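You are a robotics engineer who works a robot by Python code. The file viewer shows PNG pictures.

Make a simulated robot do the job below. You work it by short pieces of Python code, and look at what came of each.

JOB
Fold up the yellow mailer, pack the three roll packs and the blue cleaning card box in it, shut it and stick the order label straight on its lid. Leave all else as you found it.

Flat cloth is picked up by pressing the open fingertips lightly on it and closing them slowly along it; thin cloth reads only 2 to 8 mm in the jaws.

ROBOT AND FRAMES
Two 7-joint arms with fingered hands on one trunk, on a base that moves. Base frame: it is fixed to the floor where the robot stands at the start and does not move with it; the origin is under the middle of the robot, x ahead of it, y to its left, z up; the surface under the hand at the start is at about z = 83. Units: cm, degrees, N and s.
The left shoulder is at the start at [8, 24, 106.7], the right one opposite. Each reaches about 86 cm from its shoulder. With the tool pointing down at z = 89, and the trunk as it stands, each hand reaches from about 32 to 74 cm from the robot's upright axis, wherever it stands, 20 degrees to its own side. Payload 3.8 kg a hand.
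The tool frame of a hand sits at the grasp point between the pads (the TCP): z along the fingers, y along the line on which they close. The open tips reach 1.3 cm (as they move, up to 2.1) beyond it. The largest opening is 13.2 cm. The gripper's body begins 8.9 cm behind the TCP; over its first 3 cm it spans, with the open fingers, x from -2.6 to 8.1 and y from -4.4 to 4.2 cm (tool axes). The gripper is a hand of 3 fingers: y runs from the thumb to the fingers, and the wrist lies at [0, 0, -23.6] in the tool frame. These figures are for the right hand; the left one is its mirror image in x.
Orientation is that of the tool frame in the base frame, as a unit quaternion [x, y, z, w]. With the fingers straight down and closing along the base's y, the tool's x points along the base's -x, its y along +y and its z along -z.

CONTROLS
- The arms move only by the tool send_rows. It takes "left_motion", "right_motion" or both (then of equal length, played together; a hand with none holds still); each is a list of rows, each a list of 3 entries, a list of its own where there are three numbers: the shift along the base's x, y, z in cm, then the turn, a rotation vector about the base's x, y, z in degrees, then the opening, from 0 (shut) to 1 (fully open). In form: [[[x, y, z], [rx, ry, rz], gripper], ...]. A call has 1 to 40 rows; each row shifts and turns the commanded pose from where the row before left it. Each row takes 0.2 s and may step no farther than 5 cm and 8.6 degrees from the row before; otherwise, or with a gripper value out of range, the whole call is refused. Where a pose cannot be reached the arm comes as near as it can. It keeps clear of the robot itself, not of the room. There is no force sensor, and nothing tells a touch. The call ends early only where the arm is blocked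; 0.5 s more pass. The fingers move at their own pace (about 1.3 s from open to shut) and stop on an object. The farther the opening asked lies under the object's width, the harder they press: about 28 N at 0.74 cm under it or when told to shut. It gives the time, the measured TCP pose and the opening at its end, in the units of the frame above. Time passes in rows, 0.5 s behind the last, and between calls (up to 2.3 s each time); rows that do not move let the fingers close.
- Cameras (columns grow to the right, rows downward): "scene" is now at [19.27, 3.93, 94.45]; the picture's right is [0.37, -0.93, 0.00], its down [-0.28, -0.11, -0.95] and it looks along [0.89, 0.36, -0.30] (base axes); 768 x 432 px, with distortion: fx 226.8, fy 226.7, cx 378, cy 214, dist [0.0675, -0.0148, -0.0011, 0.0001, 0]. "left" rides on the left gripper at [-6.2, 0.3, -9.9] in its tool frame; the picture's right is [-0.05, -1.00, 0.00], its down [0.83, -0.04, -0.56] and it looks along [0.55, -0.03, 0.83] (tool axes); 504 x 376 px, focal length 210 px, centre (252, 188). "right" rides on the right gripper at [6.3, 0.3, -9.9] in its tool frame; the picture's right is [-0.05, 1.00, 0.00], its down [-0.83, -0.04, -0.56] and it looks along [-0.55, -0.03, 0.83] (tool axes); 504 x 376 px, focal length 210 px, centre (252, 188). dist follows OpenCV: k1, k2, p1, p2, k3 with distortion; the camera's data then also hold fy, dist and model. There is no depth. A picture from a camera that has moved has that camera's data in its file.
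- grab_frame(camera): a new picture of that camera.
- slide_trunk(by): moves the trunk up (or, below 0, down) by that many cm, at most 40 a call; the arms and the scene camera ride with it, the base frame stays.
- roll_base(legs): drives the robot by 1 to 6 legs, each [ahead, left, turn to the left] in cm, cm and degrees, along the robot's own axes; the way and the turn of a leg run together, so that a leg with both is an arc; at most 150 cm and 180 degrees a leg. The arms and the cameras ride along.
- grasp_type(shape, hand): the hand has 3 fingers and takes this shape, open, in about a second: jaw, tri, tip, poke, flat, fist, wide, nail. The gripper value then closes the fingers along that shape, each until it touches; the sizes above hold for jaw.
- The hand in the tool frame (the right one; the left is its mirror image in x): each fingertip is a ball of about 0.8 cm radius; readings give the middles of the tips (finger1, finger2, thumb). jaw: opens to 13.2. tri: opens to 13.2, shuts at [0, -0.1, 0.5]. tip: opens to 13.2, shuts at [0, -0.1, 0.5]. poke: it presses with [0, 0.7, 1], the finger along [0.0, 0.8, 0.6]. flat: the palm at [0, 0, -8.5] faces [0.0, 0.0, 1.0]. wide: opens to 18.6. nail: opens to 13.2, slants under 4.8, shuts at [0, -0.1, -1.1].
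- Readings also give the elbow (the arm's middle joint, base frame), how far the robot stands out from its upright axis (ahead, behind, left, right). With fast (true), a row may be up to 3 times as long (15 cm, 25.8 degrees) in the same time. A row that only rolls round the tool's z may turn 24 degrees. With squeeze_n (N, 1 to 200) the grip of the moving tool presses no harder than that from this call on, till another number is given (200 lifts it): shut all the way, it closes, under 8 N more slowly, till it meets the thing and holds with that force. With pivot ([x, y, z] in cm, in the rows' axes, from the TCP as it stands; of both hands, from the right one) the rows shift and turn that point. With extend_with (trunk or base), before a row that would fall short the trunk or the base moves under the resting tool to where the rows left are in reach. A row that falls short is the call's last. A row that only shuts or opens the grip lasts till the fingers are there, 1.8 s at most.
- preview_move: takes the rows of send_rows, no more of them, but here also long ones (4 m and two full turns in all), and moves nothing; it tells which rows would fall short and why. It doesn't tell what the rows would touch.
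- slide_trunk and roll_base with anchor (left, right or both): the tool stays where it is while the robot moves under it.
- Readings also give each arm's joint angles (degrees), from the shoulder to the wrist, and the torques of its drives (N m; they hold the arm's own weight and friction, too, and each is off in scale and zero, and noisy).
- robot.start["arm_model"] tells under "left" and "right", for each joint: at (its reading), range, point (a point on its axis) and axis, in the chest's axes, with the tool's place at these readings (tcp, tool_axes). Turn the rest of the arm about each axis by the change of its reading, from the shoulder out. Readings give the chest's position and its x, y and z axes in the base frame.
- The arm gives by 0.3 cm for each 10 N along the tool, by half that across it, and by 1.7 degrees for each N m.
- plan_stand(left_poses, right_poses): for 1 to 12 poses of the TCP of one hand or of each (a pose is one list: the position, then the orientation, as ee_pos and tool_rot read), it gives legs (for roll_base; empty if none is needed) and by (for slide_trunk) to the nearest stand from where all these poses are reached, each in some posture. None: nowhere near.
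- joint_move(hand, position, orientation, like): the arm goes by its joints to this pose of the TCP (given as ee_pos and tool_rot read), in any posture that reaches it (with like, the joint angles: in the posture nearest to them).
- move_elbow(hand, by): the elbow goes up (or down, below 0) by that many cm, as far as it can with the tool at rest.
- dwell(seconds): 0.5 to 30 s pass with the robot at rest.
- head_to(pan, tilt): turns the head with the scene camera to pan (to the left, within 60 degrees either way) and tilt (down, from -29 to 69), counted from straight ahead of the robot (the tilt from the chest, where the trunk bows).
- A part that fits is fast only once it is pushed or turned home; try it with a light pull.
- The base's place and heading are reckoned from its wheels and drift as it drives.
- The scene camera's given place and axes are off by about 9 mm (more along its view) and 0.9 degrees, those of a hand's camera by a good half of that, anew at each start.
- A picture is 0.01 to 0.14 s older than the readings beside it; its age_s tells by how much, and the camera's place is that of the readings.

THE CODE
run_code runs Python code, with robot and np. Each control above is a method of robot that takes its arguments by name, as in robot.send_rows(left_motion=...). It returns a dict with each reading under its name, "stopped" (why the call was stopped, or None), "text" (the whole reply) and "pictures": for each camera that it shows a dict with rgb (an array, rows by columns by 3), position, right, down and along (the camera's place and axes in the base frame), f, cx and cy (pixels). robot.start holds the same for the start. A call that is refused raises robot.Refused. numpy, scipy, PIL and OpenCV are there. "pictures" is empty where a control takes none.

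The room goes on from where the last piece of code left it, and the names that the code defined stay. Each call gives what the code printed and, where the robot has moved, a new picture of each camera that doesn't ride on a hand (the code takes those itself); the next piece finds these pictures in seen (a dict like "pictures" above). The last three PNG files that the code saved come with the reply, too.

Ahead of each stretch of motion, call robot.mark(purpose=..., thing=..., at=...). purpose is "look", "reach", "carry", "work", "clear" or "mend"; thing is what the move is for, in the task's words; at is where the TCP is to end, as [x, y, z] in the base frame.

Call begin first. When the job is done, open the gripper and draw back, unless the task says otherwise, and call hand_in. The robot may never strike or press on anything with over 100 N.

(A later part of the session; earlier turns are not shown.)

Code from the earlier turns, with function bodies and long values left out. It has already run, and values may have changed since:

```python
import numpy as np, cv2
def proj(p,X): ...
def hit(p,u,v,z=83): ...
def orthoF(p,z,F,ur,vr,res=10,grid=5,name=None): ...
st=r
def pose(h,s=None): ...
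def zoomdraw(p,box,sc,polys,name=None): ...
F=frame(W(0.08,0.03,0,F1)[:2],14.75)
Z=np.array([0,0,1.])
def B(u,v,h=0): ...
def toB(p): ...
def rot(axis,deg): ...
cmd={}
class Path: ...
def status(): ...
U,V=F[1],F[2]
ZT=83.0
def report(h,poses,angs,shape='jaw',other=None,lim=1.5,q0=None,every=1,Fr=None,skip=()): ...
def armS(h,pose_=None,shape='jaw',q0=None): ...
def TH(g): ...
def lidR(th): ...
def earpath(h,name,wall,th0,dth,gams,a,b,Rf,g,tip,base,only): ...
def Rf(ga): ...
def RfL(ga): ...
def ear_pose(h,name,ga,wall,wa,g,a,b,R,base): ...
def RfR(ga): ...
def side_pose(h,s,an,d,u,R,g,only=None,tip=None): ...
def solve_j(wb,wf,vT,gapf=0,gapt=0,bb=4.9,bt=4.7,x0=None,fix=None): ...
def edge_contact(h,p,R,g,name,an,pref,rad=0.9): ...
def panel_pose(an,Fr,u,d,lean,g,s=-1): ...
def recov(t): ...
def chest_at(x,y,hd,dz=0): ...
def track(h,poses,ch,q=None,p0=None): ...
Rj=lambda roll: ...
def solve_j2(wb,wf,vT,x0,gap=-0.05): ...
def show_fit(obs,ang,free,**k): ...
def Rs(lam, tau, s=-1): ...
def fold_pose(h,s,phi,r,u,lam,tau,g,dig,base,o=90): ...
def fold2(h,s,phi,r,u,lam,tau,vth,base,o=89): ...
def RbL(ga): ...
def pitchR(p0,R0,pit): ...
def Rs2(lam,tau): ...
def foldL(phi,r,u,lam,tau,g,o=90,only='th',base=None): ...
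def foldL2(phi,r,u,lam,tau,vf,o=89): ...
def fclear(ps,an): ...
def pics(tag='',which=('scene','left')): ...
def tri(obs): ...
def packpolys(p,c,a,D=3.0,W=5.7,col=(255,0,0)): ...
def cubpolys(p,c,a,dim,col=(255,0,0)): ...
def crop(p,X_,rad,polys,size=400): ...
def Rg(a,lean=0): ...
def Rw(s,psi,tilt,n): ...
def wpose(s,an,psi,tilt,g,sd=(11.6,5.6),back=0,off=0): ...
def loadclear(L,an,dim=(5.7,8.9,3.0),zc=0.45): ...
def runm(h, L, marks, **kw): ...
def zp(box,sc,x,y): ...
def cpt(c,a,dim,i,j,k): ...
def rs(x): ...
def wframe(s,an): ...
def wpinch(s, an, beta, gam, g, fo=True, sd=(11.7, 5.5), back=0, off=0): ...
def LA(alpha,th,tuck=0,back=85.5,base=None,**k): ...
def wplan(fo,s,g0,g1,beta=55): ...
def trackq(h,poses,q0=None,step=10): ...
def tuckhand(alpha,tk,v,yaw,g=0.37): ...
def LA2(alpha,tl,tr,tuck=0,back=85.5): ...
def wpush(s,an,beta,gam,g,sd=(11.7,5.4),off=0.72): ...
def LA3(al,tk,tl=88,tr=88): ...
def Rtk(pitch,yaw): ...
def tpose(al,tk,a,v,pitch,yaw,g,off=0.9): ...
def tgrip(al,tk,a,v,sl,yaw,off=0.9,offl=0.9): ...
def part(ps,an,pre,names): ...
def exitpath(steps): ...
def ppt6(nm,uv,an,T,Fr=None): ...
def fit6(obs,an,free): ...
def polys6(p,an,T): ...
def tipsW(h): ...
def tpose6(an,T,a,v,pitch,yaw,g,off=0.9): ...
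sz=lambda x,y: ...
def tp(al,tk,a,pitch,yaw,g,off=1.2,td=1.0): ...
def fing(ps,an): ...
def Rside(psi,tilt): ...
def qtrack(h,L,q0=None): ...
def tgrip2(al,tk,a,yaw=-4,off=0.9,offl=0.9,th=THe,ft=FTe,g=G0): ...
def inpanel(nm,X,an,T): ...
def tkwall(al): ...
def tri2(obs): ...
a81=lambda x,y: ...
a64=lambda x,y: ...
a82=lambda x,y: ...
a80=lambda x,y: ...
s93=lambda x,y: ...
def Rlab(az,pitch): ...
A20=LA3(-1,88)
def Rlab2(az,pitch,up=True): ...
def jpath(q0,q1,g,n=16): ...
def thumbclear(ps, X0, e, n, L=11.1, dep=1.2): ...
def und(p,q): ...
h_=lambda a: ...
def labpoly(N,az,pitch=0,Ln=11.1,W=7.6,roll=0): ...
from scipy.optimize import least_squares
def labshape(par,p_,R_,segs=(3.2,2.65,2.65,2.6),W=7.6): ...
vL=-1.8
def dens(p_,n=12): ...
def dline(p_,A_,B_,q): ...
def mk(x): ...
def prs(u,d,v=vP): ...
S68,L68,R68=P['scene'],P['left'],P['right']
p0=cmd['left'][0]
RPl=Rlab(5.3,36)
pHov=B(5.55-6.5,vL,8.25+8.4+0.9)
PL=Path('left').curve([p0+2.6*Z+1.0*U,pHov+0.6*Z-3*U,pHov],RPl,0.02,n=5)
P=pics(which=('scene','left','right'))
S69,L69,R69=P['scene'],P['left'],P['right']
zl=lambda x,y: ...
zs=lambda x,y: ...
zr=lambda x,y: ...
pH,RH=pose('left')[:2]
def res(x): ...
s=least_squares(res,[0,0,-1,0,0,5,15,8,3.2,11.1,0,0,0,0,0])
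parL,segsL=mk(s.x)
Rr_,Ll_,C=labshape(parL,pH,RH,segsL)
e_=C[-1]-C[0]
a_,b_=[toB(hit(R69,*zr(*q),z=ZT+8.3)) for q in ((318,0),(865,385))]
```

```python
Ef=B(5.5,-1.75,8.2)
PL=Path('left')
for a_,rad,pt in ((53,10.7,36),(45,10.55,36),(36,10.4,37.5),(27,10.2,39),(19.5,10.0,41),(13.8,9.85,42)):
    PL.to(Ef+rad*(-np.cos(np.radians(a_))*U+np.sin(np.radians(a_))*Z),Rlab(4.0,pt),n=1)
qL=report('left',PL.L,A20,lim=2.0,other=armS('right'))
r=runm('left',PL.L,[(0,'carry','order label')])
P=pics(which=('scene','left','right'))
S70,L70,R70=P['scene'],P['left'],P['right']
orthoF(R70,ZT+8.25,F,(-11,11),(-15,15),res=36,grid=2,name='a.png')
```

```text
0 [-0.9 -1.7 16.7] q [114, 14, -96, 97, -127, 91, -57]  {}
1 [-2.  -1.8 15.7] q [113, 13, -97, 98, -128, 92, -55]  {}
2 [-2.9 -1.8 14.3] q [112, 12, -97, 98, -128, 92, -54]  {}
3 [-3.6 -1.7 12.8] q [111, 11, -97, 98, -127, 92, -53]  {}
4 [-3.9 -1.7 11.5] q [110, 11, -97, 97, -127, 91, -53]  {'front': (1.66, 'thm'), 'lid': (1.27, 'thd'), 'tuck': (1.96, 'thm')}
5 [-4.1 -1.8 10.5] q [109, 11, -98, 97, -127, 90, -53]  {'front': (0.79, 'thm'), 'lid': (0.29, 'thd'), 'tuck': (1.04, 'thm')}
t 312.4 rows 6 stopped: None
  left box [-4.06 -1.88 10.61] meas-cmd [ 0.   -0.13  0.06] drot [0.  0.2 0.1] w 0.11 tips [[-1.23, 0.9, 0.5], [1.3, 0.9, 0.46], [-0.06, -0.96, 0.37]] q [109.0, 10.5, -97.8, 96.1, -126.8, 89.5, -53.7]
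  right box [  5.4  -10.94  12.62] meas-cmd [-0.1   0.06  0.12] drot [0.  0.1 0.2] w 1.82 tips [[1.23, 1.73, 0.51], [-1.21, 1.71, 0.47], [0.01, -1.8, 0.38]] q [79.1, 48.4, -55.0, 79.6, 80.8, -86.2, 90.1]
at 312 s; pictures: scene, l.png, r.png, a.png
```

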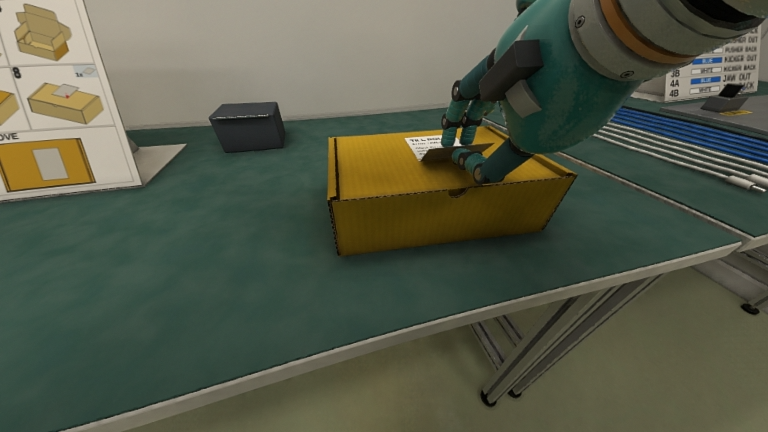

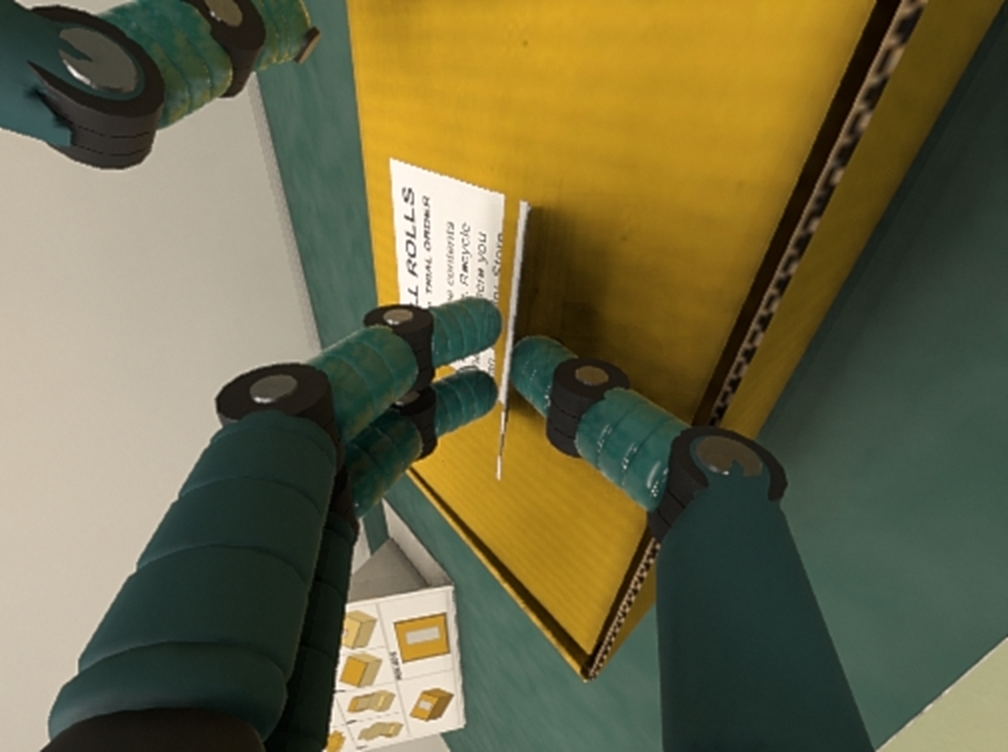

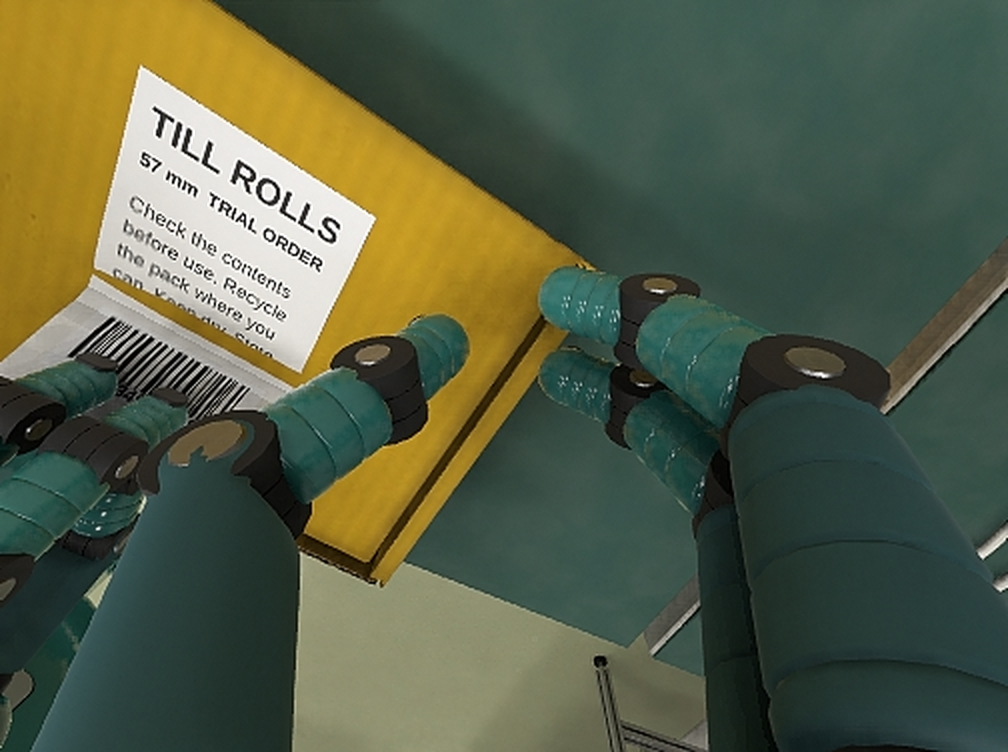

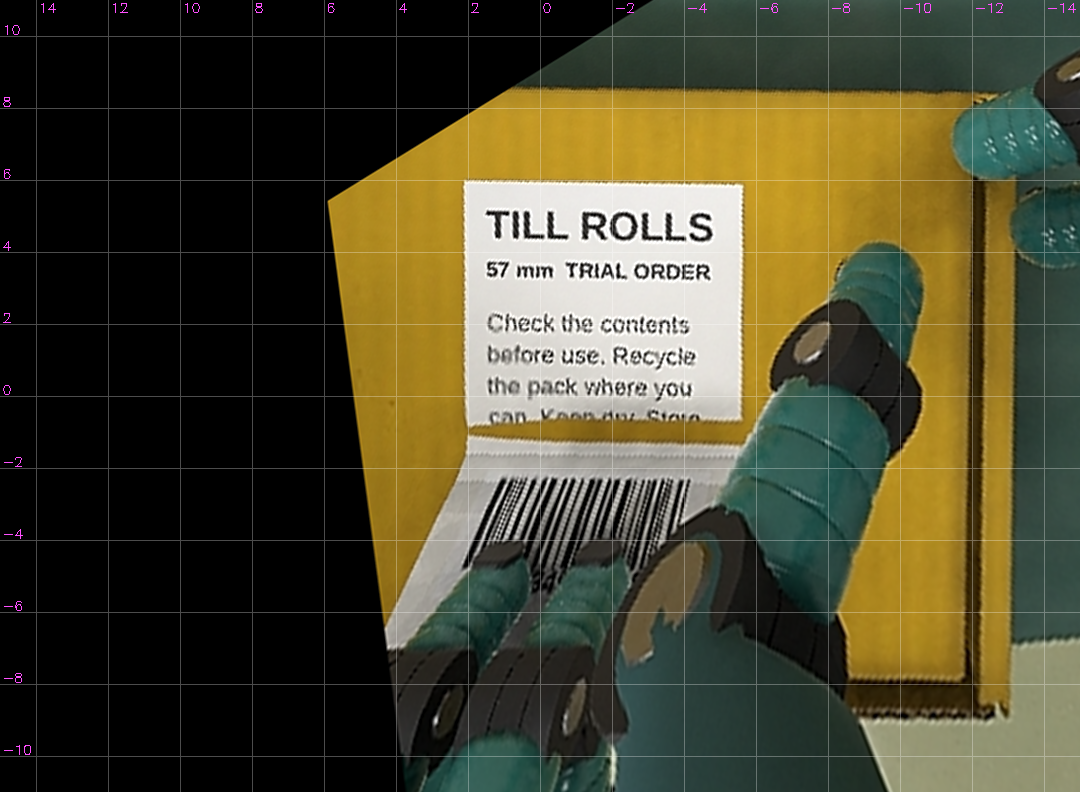

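```python
RD=Rside(12,0.5); vP=-1.75
p0=cmd['right'][0]
PR=Path('right').curve([B(2.5,-4,12.6),B(0.8,vP,12.0),B(0.7,vP,10.4)],RD,0.25,n=5,r1=0.8).to(B(0.7,vP,9.8),n=1).to(B(0.7,vP,9.35),n=1).wait(1)
report('right',PR.L,A20,lim=2.0,other=armS('left'))
r=runm('right',PR.L,[(0,'work','order label')])
P=pics(which=('scene','left','right'))
S71,L71,R71=P['scene'],P['left'],P['right']
print([toB(t).round(2) for t in tipsW('right')])
```

```text
0 [ 4.6 -8.9 12.5] q [81, 46, -56, 81, 80, -89, 100]  {}
1 [ 3.6 -6.9 12.5] q [82, 43, -57, 81, 80, -92, 109]  {}
2 [ 2.6 -4.9 12.3] q [83, 41, -58, 81, 80, -95, 117]  {}
3 [ 1.6 -3.  11.9] q [84, 38, -59, 80, 80, -97, 125]  {}
4 [ 0.7 -1.8 10.4] q [83, 37, -60, 82, 79, -96, 128]  {'lid': (0.59, 'f1d'), 'other': (1.84, 'thd')}
5 [ 0.7 -1.8  9.8] q [82, 37, -60, 82, 79, -96, 128]  {'lid': (-0.01, 'f1d'), 'other': (1.82, 'thd')}
6 [ 0.7 -1.8  9.3] q [82, 37, -61, 82, 79, -95, 128]  {'lid': (-0.46, 'f1d'), 'other': (1.51, 'block')}
7 [ 0.7 -1.8  9.3] q [82, 37, -61, 82, 79, -95, 128]  {'lid': (-0.46, 'f1d'), 'other': (1.51, 'block')}
t 314.3 rows 8 stopped: None
  left box [-4.06 -1.87 10.58] meas-cmd [ 0.   -0.12  0.03] drot [0.  0.2 0.1] w 0.21 tips [[-1.23, 0.9, 0.5], [1.3, 0.9, 0.46], [0.04, -1.18, 0.32]] q [108.9, 10.5, -97.9, 96.1, -126.9, 89.5, -53.7]
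  right box [ 0.48 -1.61  9.75] meas-cmd [-0.22  0.14  0.4 ] drot [ 0.1 -0.2  0.2] w 3.4 tips [[1.16, 2.52, 0.57], [-1.21, 2.47, 0.56], [0.02, -2.55, 0.43]] q [82.3, 36.7, -60.9, 82.4, 79.0, -95.3, 128.0]
[array([ 2.15, -3.82,  9.19]), array([-0.17, -4.27,  9.17]), array([-0.03,  0.89,  9.32])]
at 314 s; pictures: scene, s.png, l.png, r.png
```

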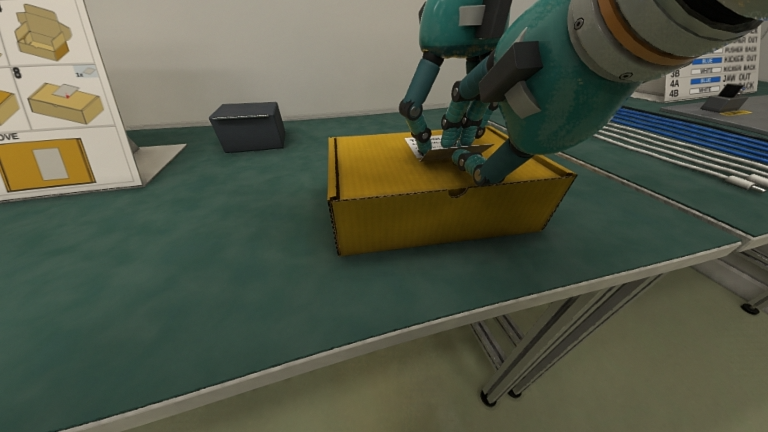

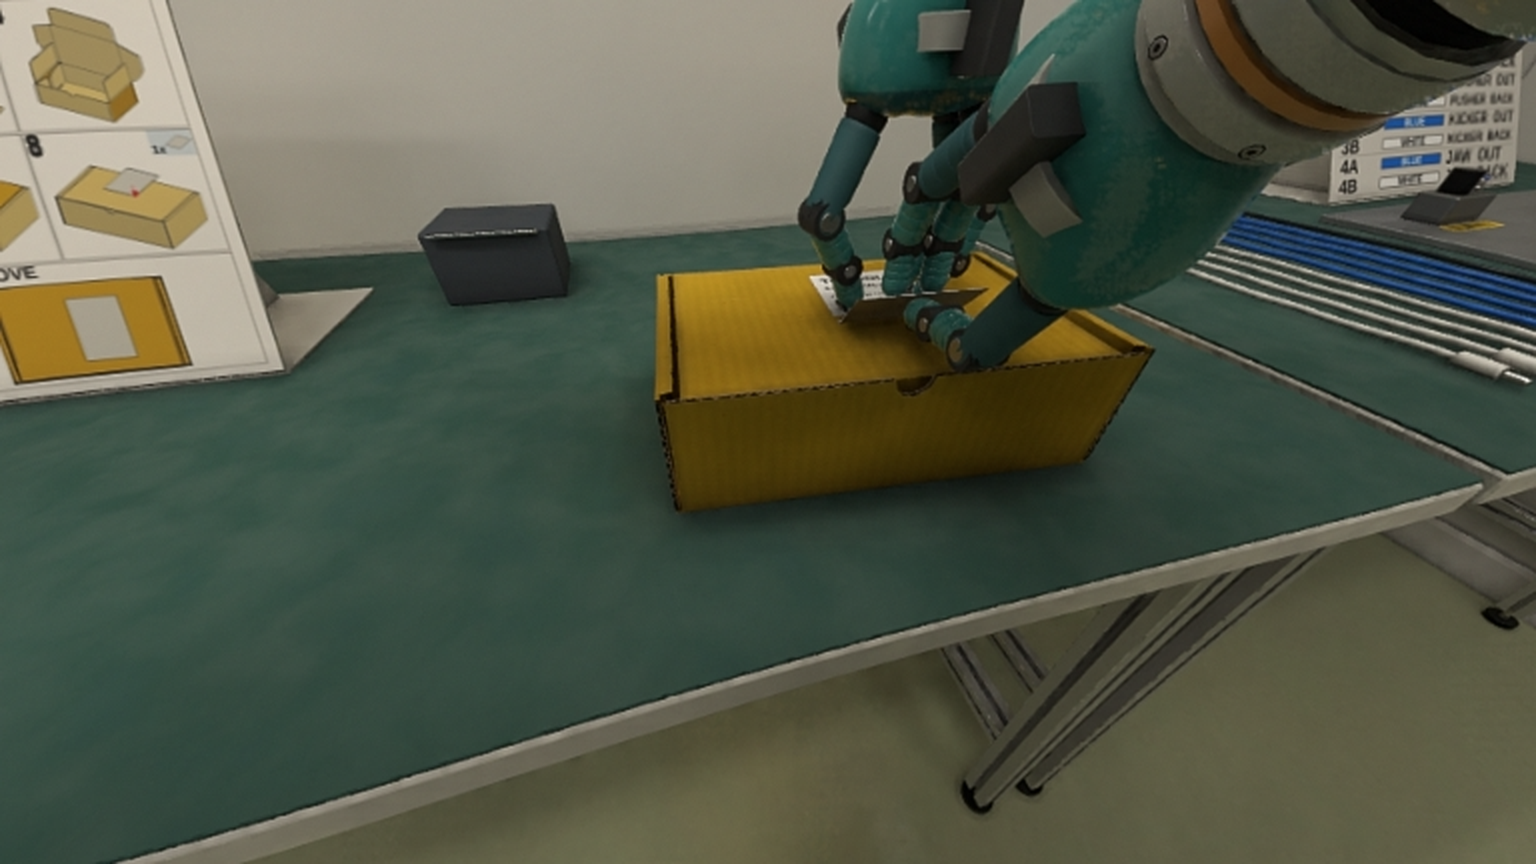

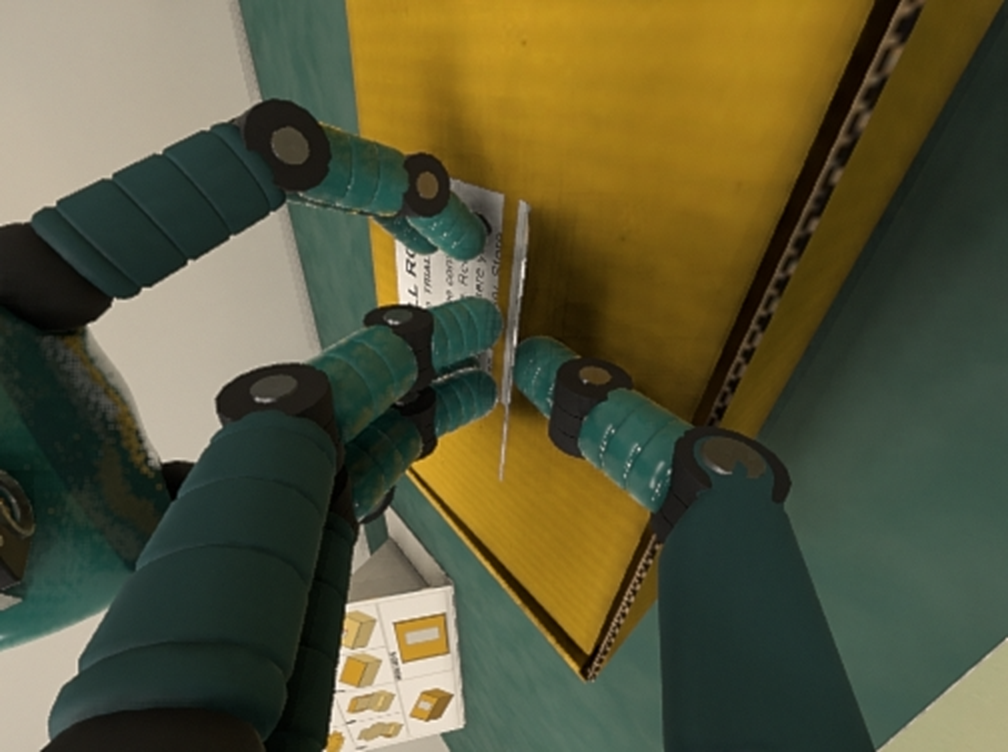

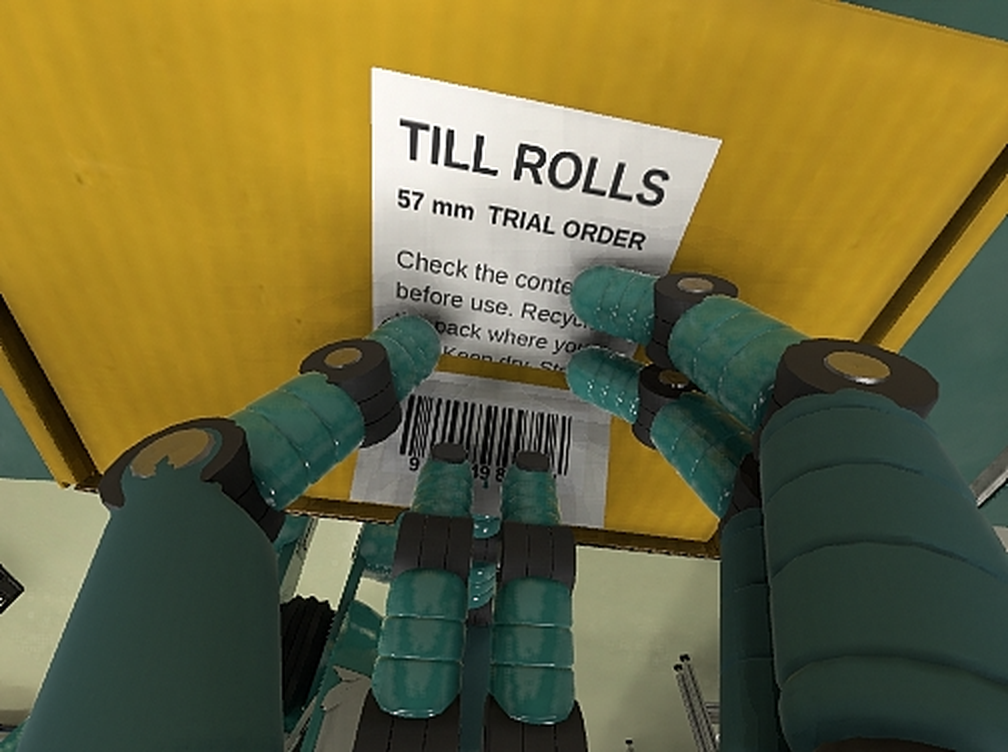

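```python
RD2=rot(RD[:,0],1.5)@RD
if (RD2@TH(0.25))[2]>(RD@TH(0.25))[2]: RD2=rot(RD[:,0],-1.5)@RD
print((RD2@np.array([0,-2.55,0.43]))[2],(RD2@np.array([1.2,2.5,0.57]))[2],(RD2@np.array([-1.2,2.5,0.57]))[2])
PR=Path('right').to(B(1.2,vP,9.4),RD2,n=1).to(B(4.2,vP,9.5),n=3).wait(1)
r=runm('right',PR.L,[(0,'work','order label')])
P=pics(which=('scene','left','right'))
S72,L72,R72=P['scene'],P['left'],P['right']
print([toB(t).round(2) for t in tipsW('right')])
```

```text
-0.49658495877095493 -0.49387125729723436 -0.5148149424933318
t 315.8 rows 5 stopped: None
  left box [-4.06 -1.87 10.59] meas-cmd [ 0.   -0.12  0.04] drot [-0.   0.1 -0. ] w 0.22 tips [[-1.23, 0.9, 0.5], [1.3, 0.9, 0.46], [0.04, -1.18, 0.32]] q [109.0, 10.5, -97.9, 96.1, -126.8, 89.5, -53.7]
  right box [ 3.98 -1.68  9.82] meas-cmd [-0.22  0.07  0.32] drot [ 0.5 -0.   0.3] w 3.37 tips [[1.16, 2.52, 0.57], [-1.21, 2.47, 0.56], [0.04, -2.49, 0.38]] q [85.2, 32.1, -61.6, 70.7, 77.8, -94.9, 121.6]
[array([ 5.66, -3.91,  9.31]), array([ 3.33, -4.36,  9.29]), array([3.5 , 0.75, 9.4 ])]
at 316 s; pictures: scene, s.png, l.png, r.png
```

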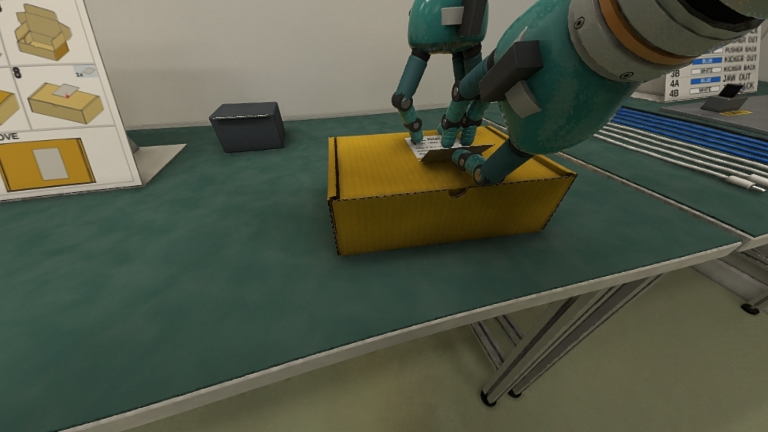

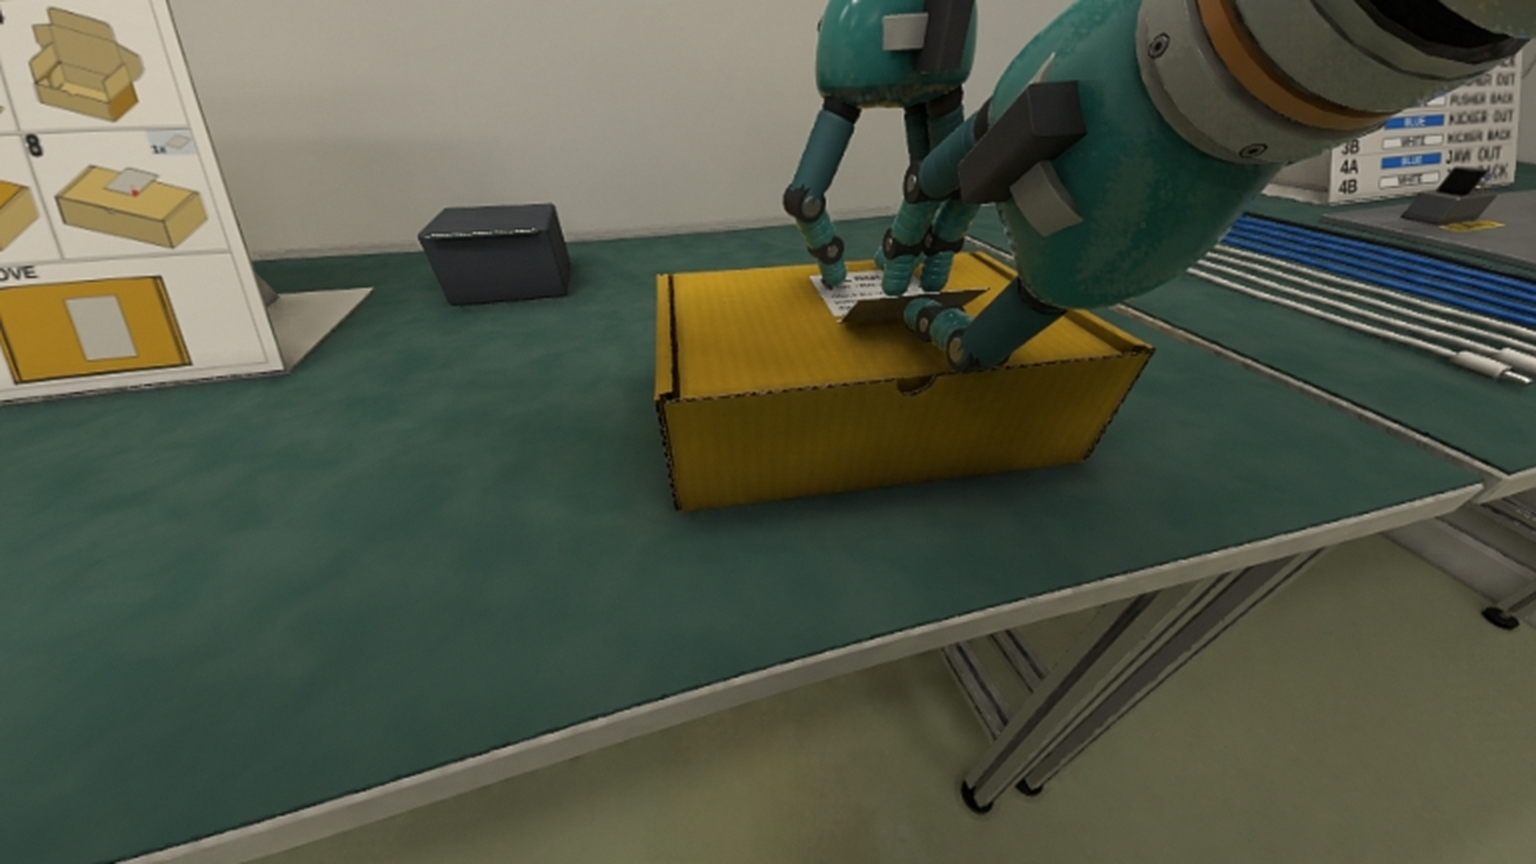

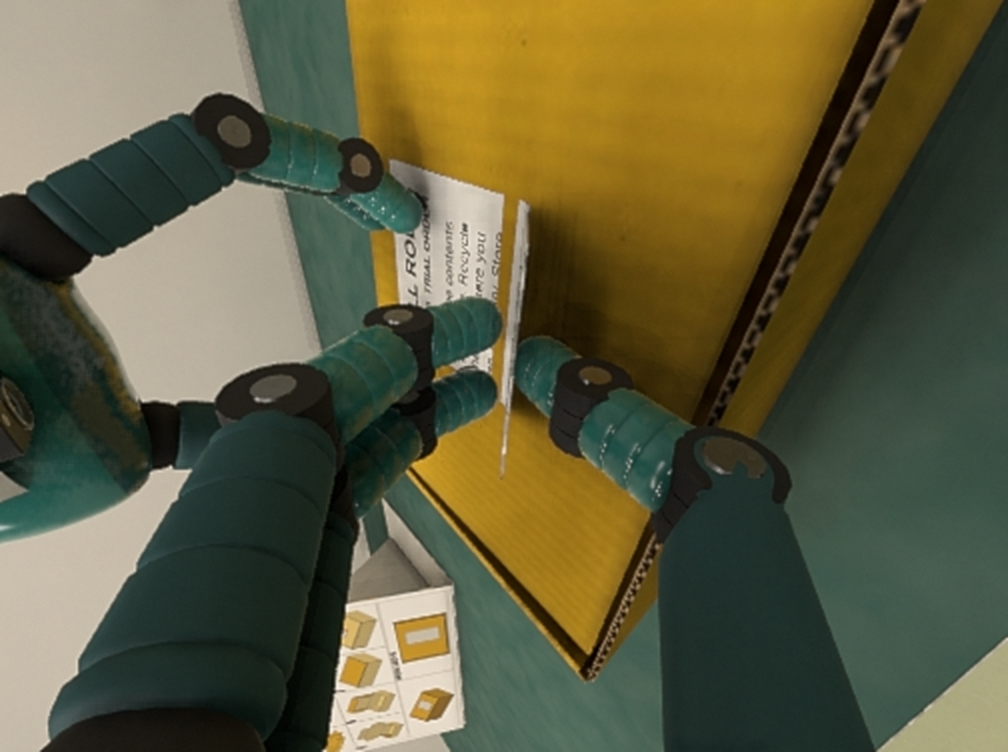

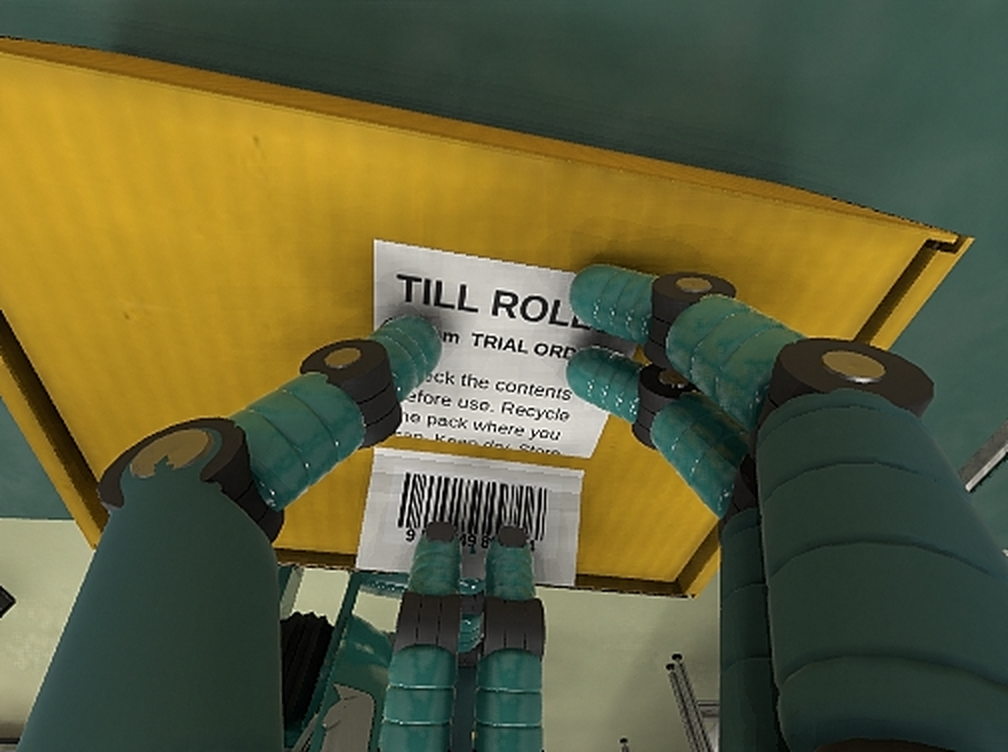

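```python
PR=Path('right').to(B(4.2,vP,9.5),g=0.15,n=1).to(B(3.9,vP,9.5),g=0.07,n=1).to(B(3.0,vP,9.47),n=1).to(B(0.7,vP,9.35),n=2).wait(1)
report('right',PR.L,A20,lim=2.0,other=armS('left'))
r=runm('right',PR.L,[(0,'work','order label')])
P=pics(which=('scene','left','right'))
S73,L73,R73=P['scene'],P['left'],P['right']
print([toB(t).round(2) for t in tipsW('right')])
```

```text
0 [ 4.2 -1.7  9.5] q [85, 32, -62, 70, 78, -95, 122]  {'back': (1.92, 'f1d'), 'lid': (-0.39, 'thd')}
1 [ 3.9 -1.7  9.5] q [85, 32, -62, 71, 78, -95, 122]  {'lid': (-0.37, 'thd')}
2 [ 3.  -1.7  9.5] q [84, 33, -62, 75, 78, -95, 124]  {'lid': (-0.39, 'thd')}
3 [ 1.9 -1.8  9.4] q [83, 35, -61, 78, 78, -96, 126]  {'lid': (-0.43, 'thd')}
4 [ 0.7 -1.8  9.3] q [82, 36, -61, 82, 78, -96, 128]  {'lid': (-0.47, 'thd'), 'other': (1.53, 'block')}
5 [ 0.7 -1.8  9.3] q [82, 36, -61, 82, 78, -96, 128]  {'lid': (-0.47, 'thd'), 'other': (1.53, 'block')}
t 317.5 rows 6 stopped: None
  left box [-4.04 -1.87 10.6 ] meas-cmd [ 0.02 -0.12  0.05] drot [-0.   0.1 -0. ] w 0.19 tips [[-1.23, 0.9, 0.5], [1.3, 0.9, 0.46], [0.04, -1.18, 0.32]] q [109.0, 10.5, -97.9, 96.1, -126.8, 89.5, -53.7]
  right box [ 0.61 -1.9   9.64] meas-cmd [-0.09 -0.15  0.29] drot [ 0.2 -0.3  0.2] w 0.91 tips [[1.18, 1.09, 0.46], [-1.16, 1.17, 0.4], [0.0, -1.12, 0.32]] q [82.2, 36.3, -60.8, 82.5, 77.7, -96.2, 128.4]
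[array([ 2.01, -2.72,  9.22]), array([-0.27, -3.29,  9.25]), array([ 0.38, -0.81,  9.29])]
at 317 s; pictures: scene, s.png, l.png, r.png
```

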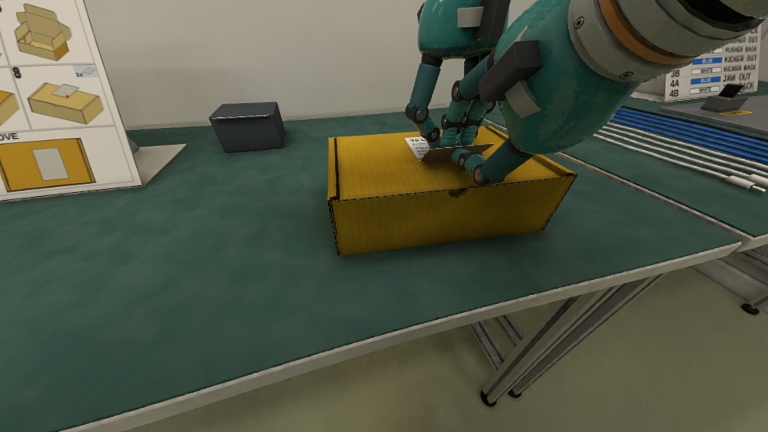

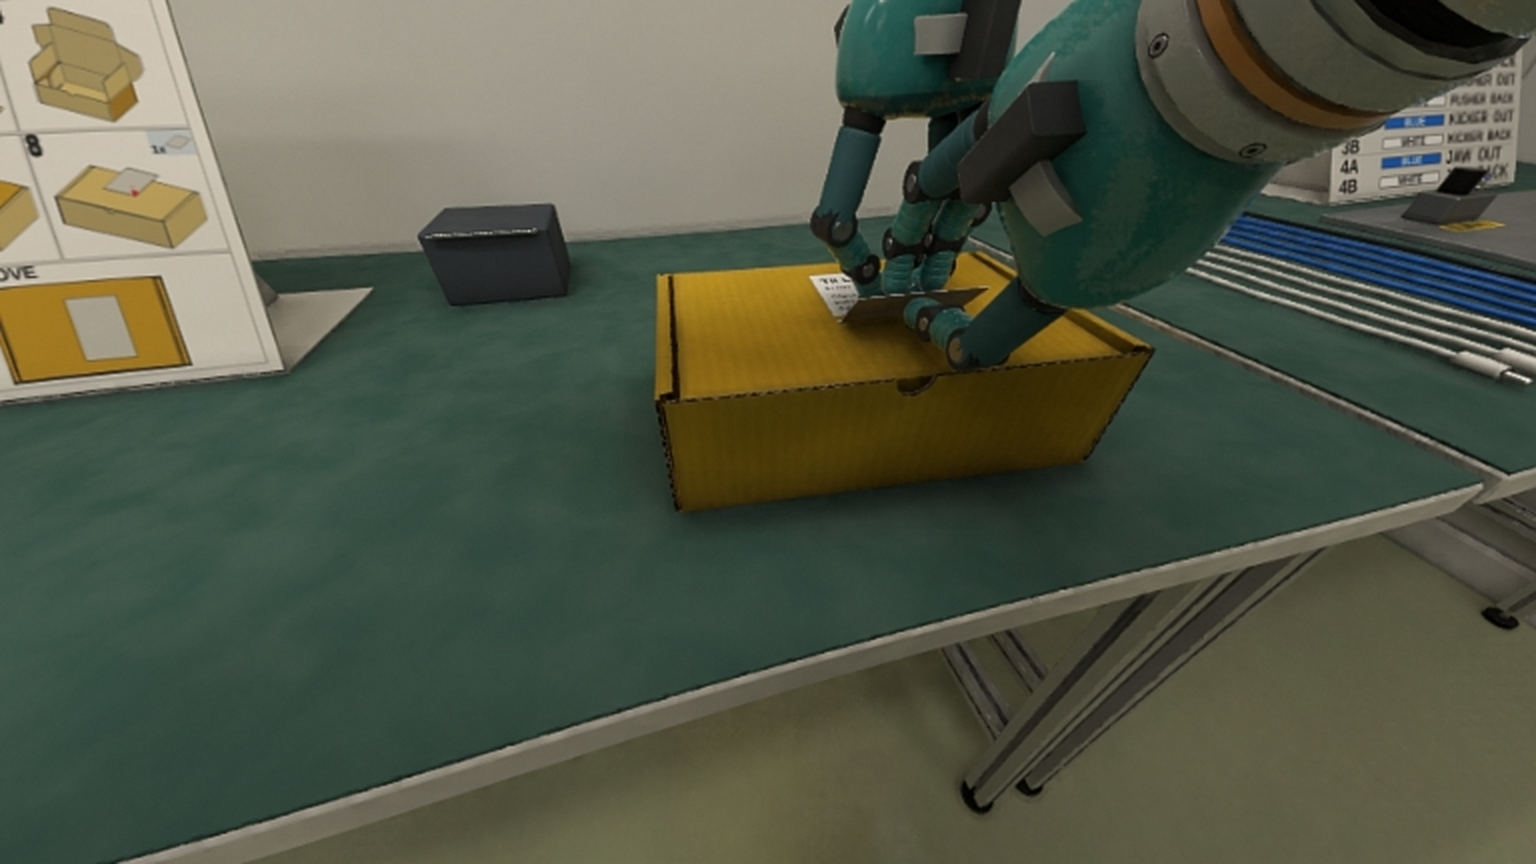

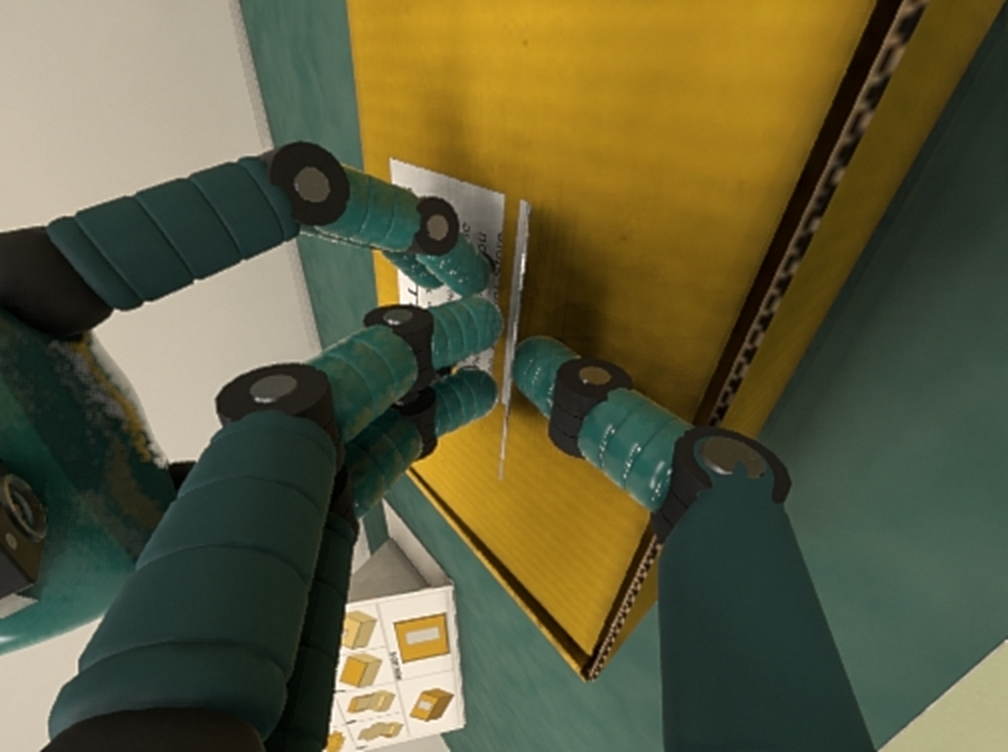

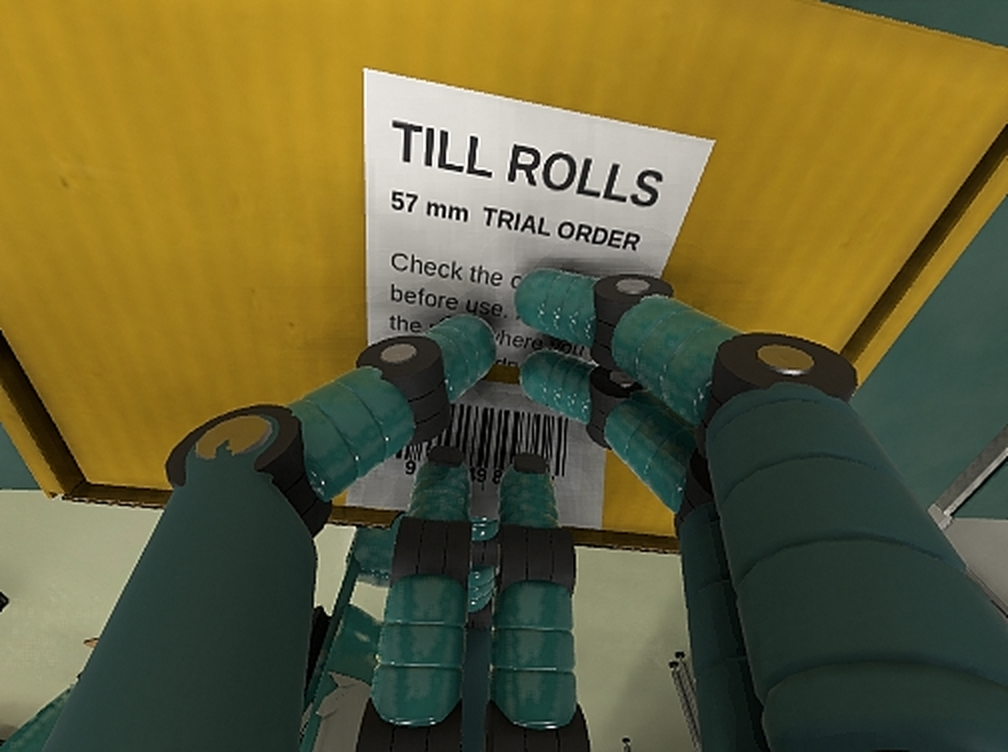

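```python
p0=cmd['left'][0]
PL=Path('left').to(p0+0.2*Z,g=0.09,n=1).to(p0+0.3*Z-0.4*U,n=1).to(p0+0.35*Z-0.8*U,n=1)
report('left',PL.L,A20,lim=2.0,other=armS('right'))
r=runm('left',PL.L,[(0,'clear','order label')])
P=pics(which=('scene','left','right'))
S74,L74,R74=P['scene'],P['left'],P['right']
print([toB(t).round(2) for t in tipsW('left')])
```

```text
0 [-4.1 -1.8 10.7] q [109, 11, -98, 97, -127, 90, -53]  {'front': (0.79, 'thm'), 'lid': (0.15, 'thd'), 'tuck': (1.04, 'thm'), 'other': (1.01, 'f1p')}
1 [-4.5 -1.7 10.8] q [109, 10, -98, 97, -127, 90, -53]  {'front': (0.9, 'thm'), 'lid': (0.25, 'thd'), 'tuck': (1.16, 'thm'), 'other': (1.08, 'f1p')}
2 [-4.9 -1.8 10.9] q [109, 10, -97, 98, -126, 91, -53]  {'front': (0.99, 'thm'), 'lid': (0.31, 'thd'), 'tuck': (1.23, 'thm'), 'other': (1.23, 'f1p')}
t 318.6 rows 3 stopped: None
  left box [-4.47 -1.65 10.88] meas-cmd [ 0.4   0.1  -0.02] drot [ 0.2 -0.   0.2] w 1.27 tips [[-1.21, 1.46, 0.65], [1.22, 1.42, 0.53], [-0.03, -1.79, 0.58]] q [109.3, 10.4, -97.7, 97.1, -126.6, 90.4, -52.9]
  right box [ 0.65 -1.78  9.78] meas-cmd [-0.05 -0.03  0.43] drot [ 0.3 -0.2  0.3] w 0.99 tips [[1.22, 1.54, 0.57], [-1.16, 1.17, 0.4], [0.02, -1.5, 0.44]] q [82.3, 36.4, -60.6, 82.6, 77.9, -96.3, 128.4]
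[array([-2.99, -2.84, 11.53]), array([-3.15, -0.41, 11.58]), array([-5.24, -1.68,  9.16])]
at 319 s; pictures: scene, s.png, l.png, r.png
```

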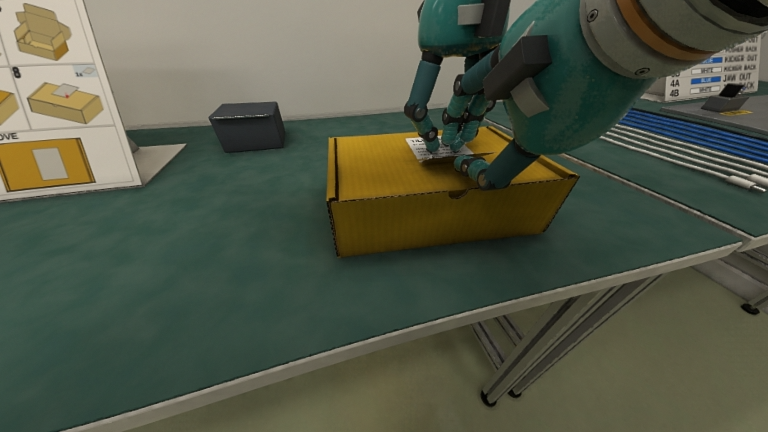

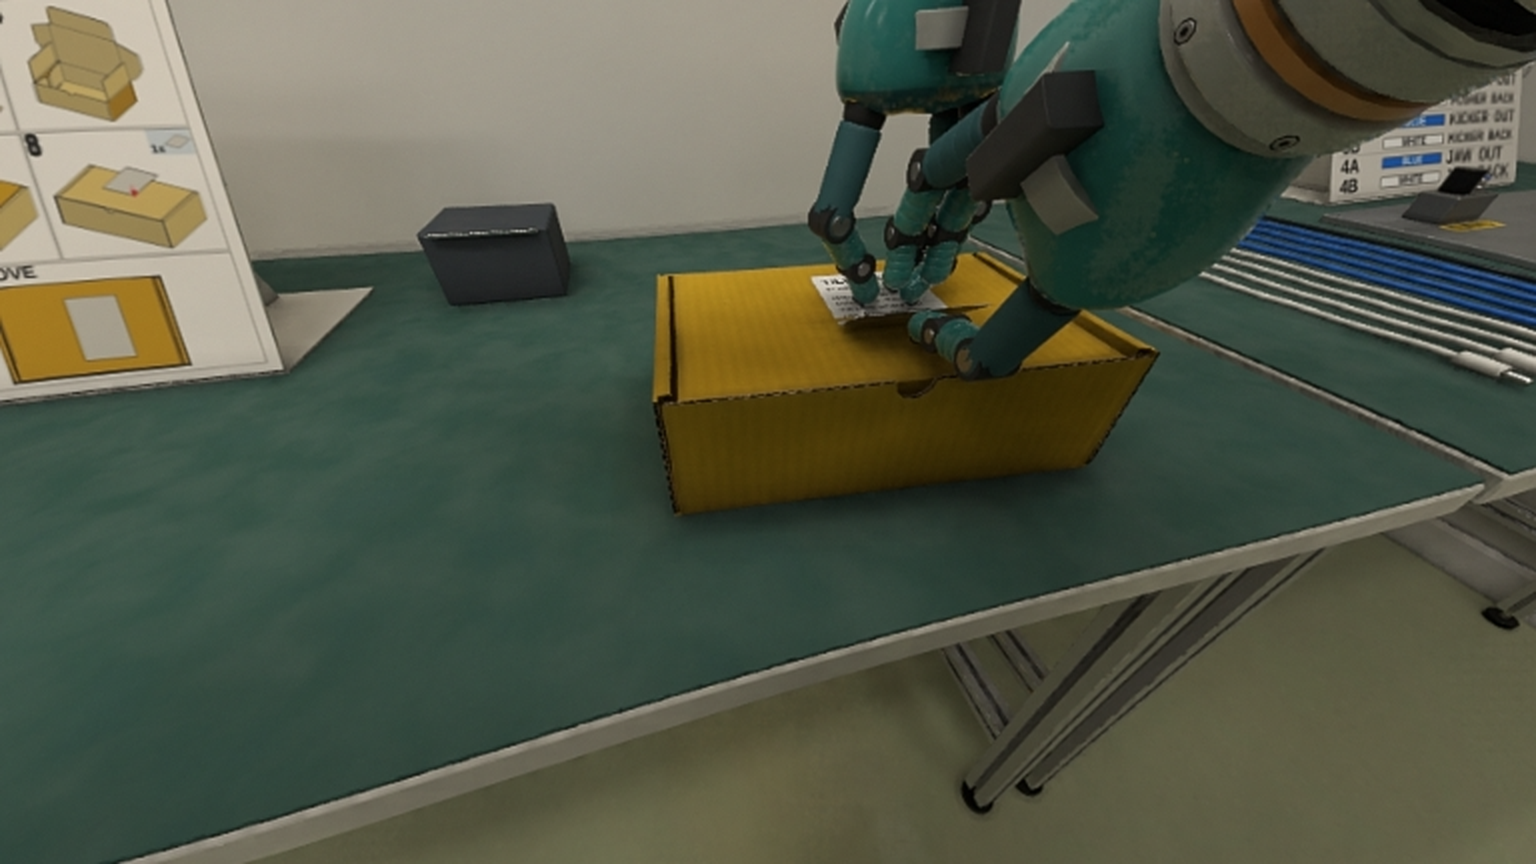

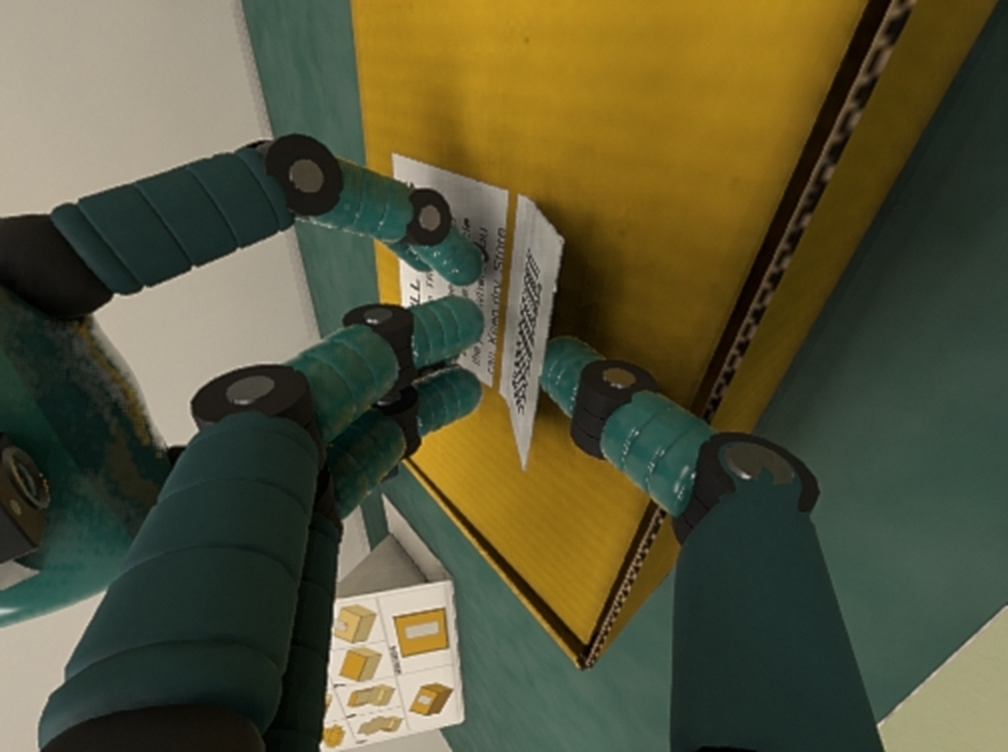

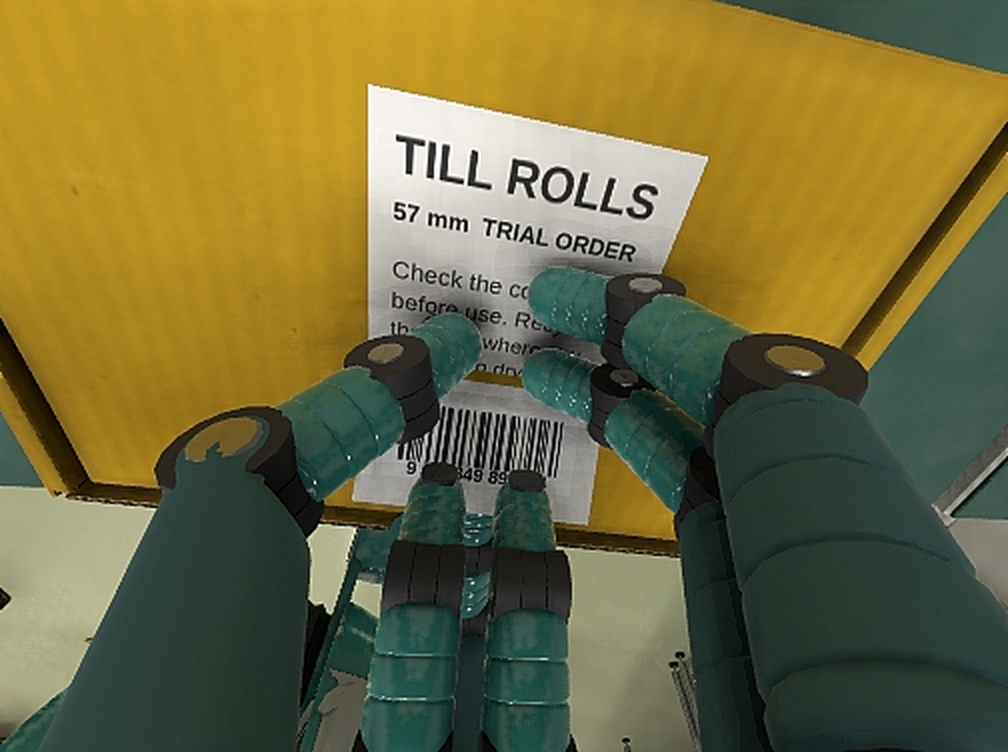

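```python
P=pics(which=('scene','left','right'))
S75,L75,R75=P['scene'],P['left'],P['right']
status()
zoomdraw(L75,(225,85,345,245),6.5,[],'a.png')
zoomdraw(S75,(400,125,530,205),10,[],'b.png')
zoomdraw(R75,(165,170,315,320),7,[],'c.png')
print(st['left_joint torques'])
```

```text
left box [-4.47 -1.65 10.88] meas-cmd [ 0.4   0.1  -0.02] drot [ 0.2 -0.   0.2] w 1.27 tips [[-1.21, 1.46, 0.65], [1.22, 1.42, 0.53], [-0.03, -1.79, 0.58]] q [109.3, 10.4, -97.7, 97.1, -126.6, 90.4, -52.9]
  right box [ 0.65 -1.78  9.78] meas-cmd [-0.05 -0.03  0.43] drot [ 0.3 -0.2  0.3] w 0.99 tips [[1.22, 1.54, 0.57], [-1.16, 1.17, 0.4], [0.02, -1.5, 0.44]] q [82.3, 36.4, -60.6, 82.6, 77.9, -96.3, 128.4]
[14.02, 3.43, 8.14, 0.02, -0.3, 0.32, 0.27]
at 319 s; pictures: a.png, b.png, c.png
```

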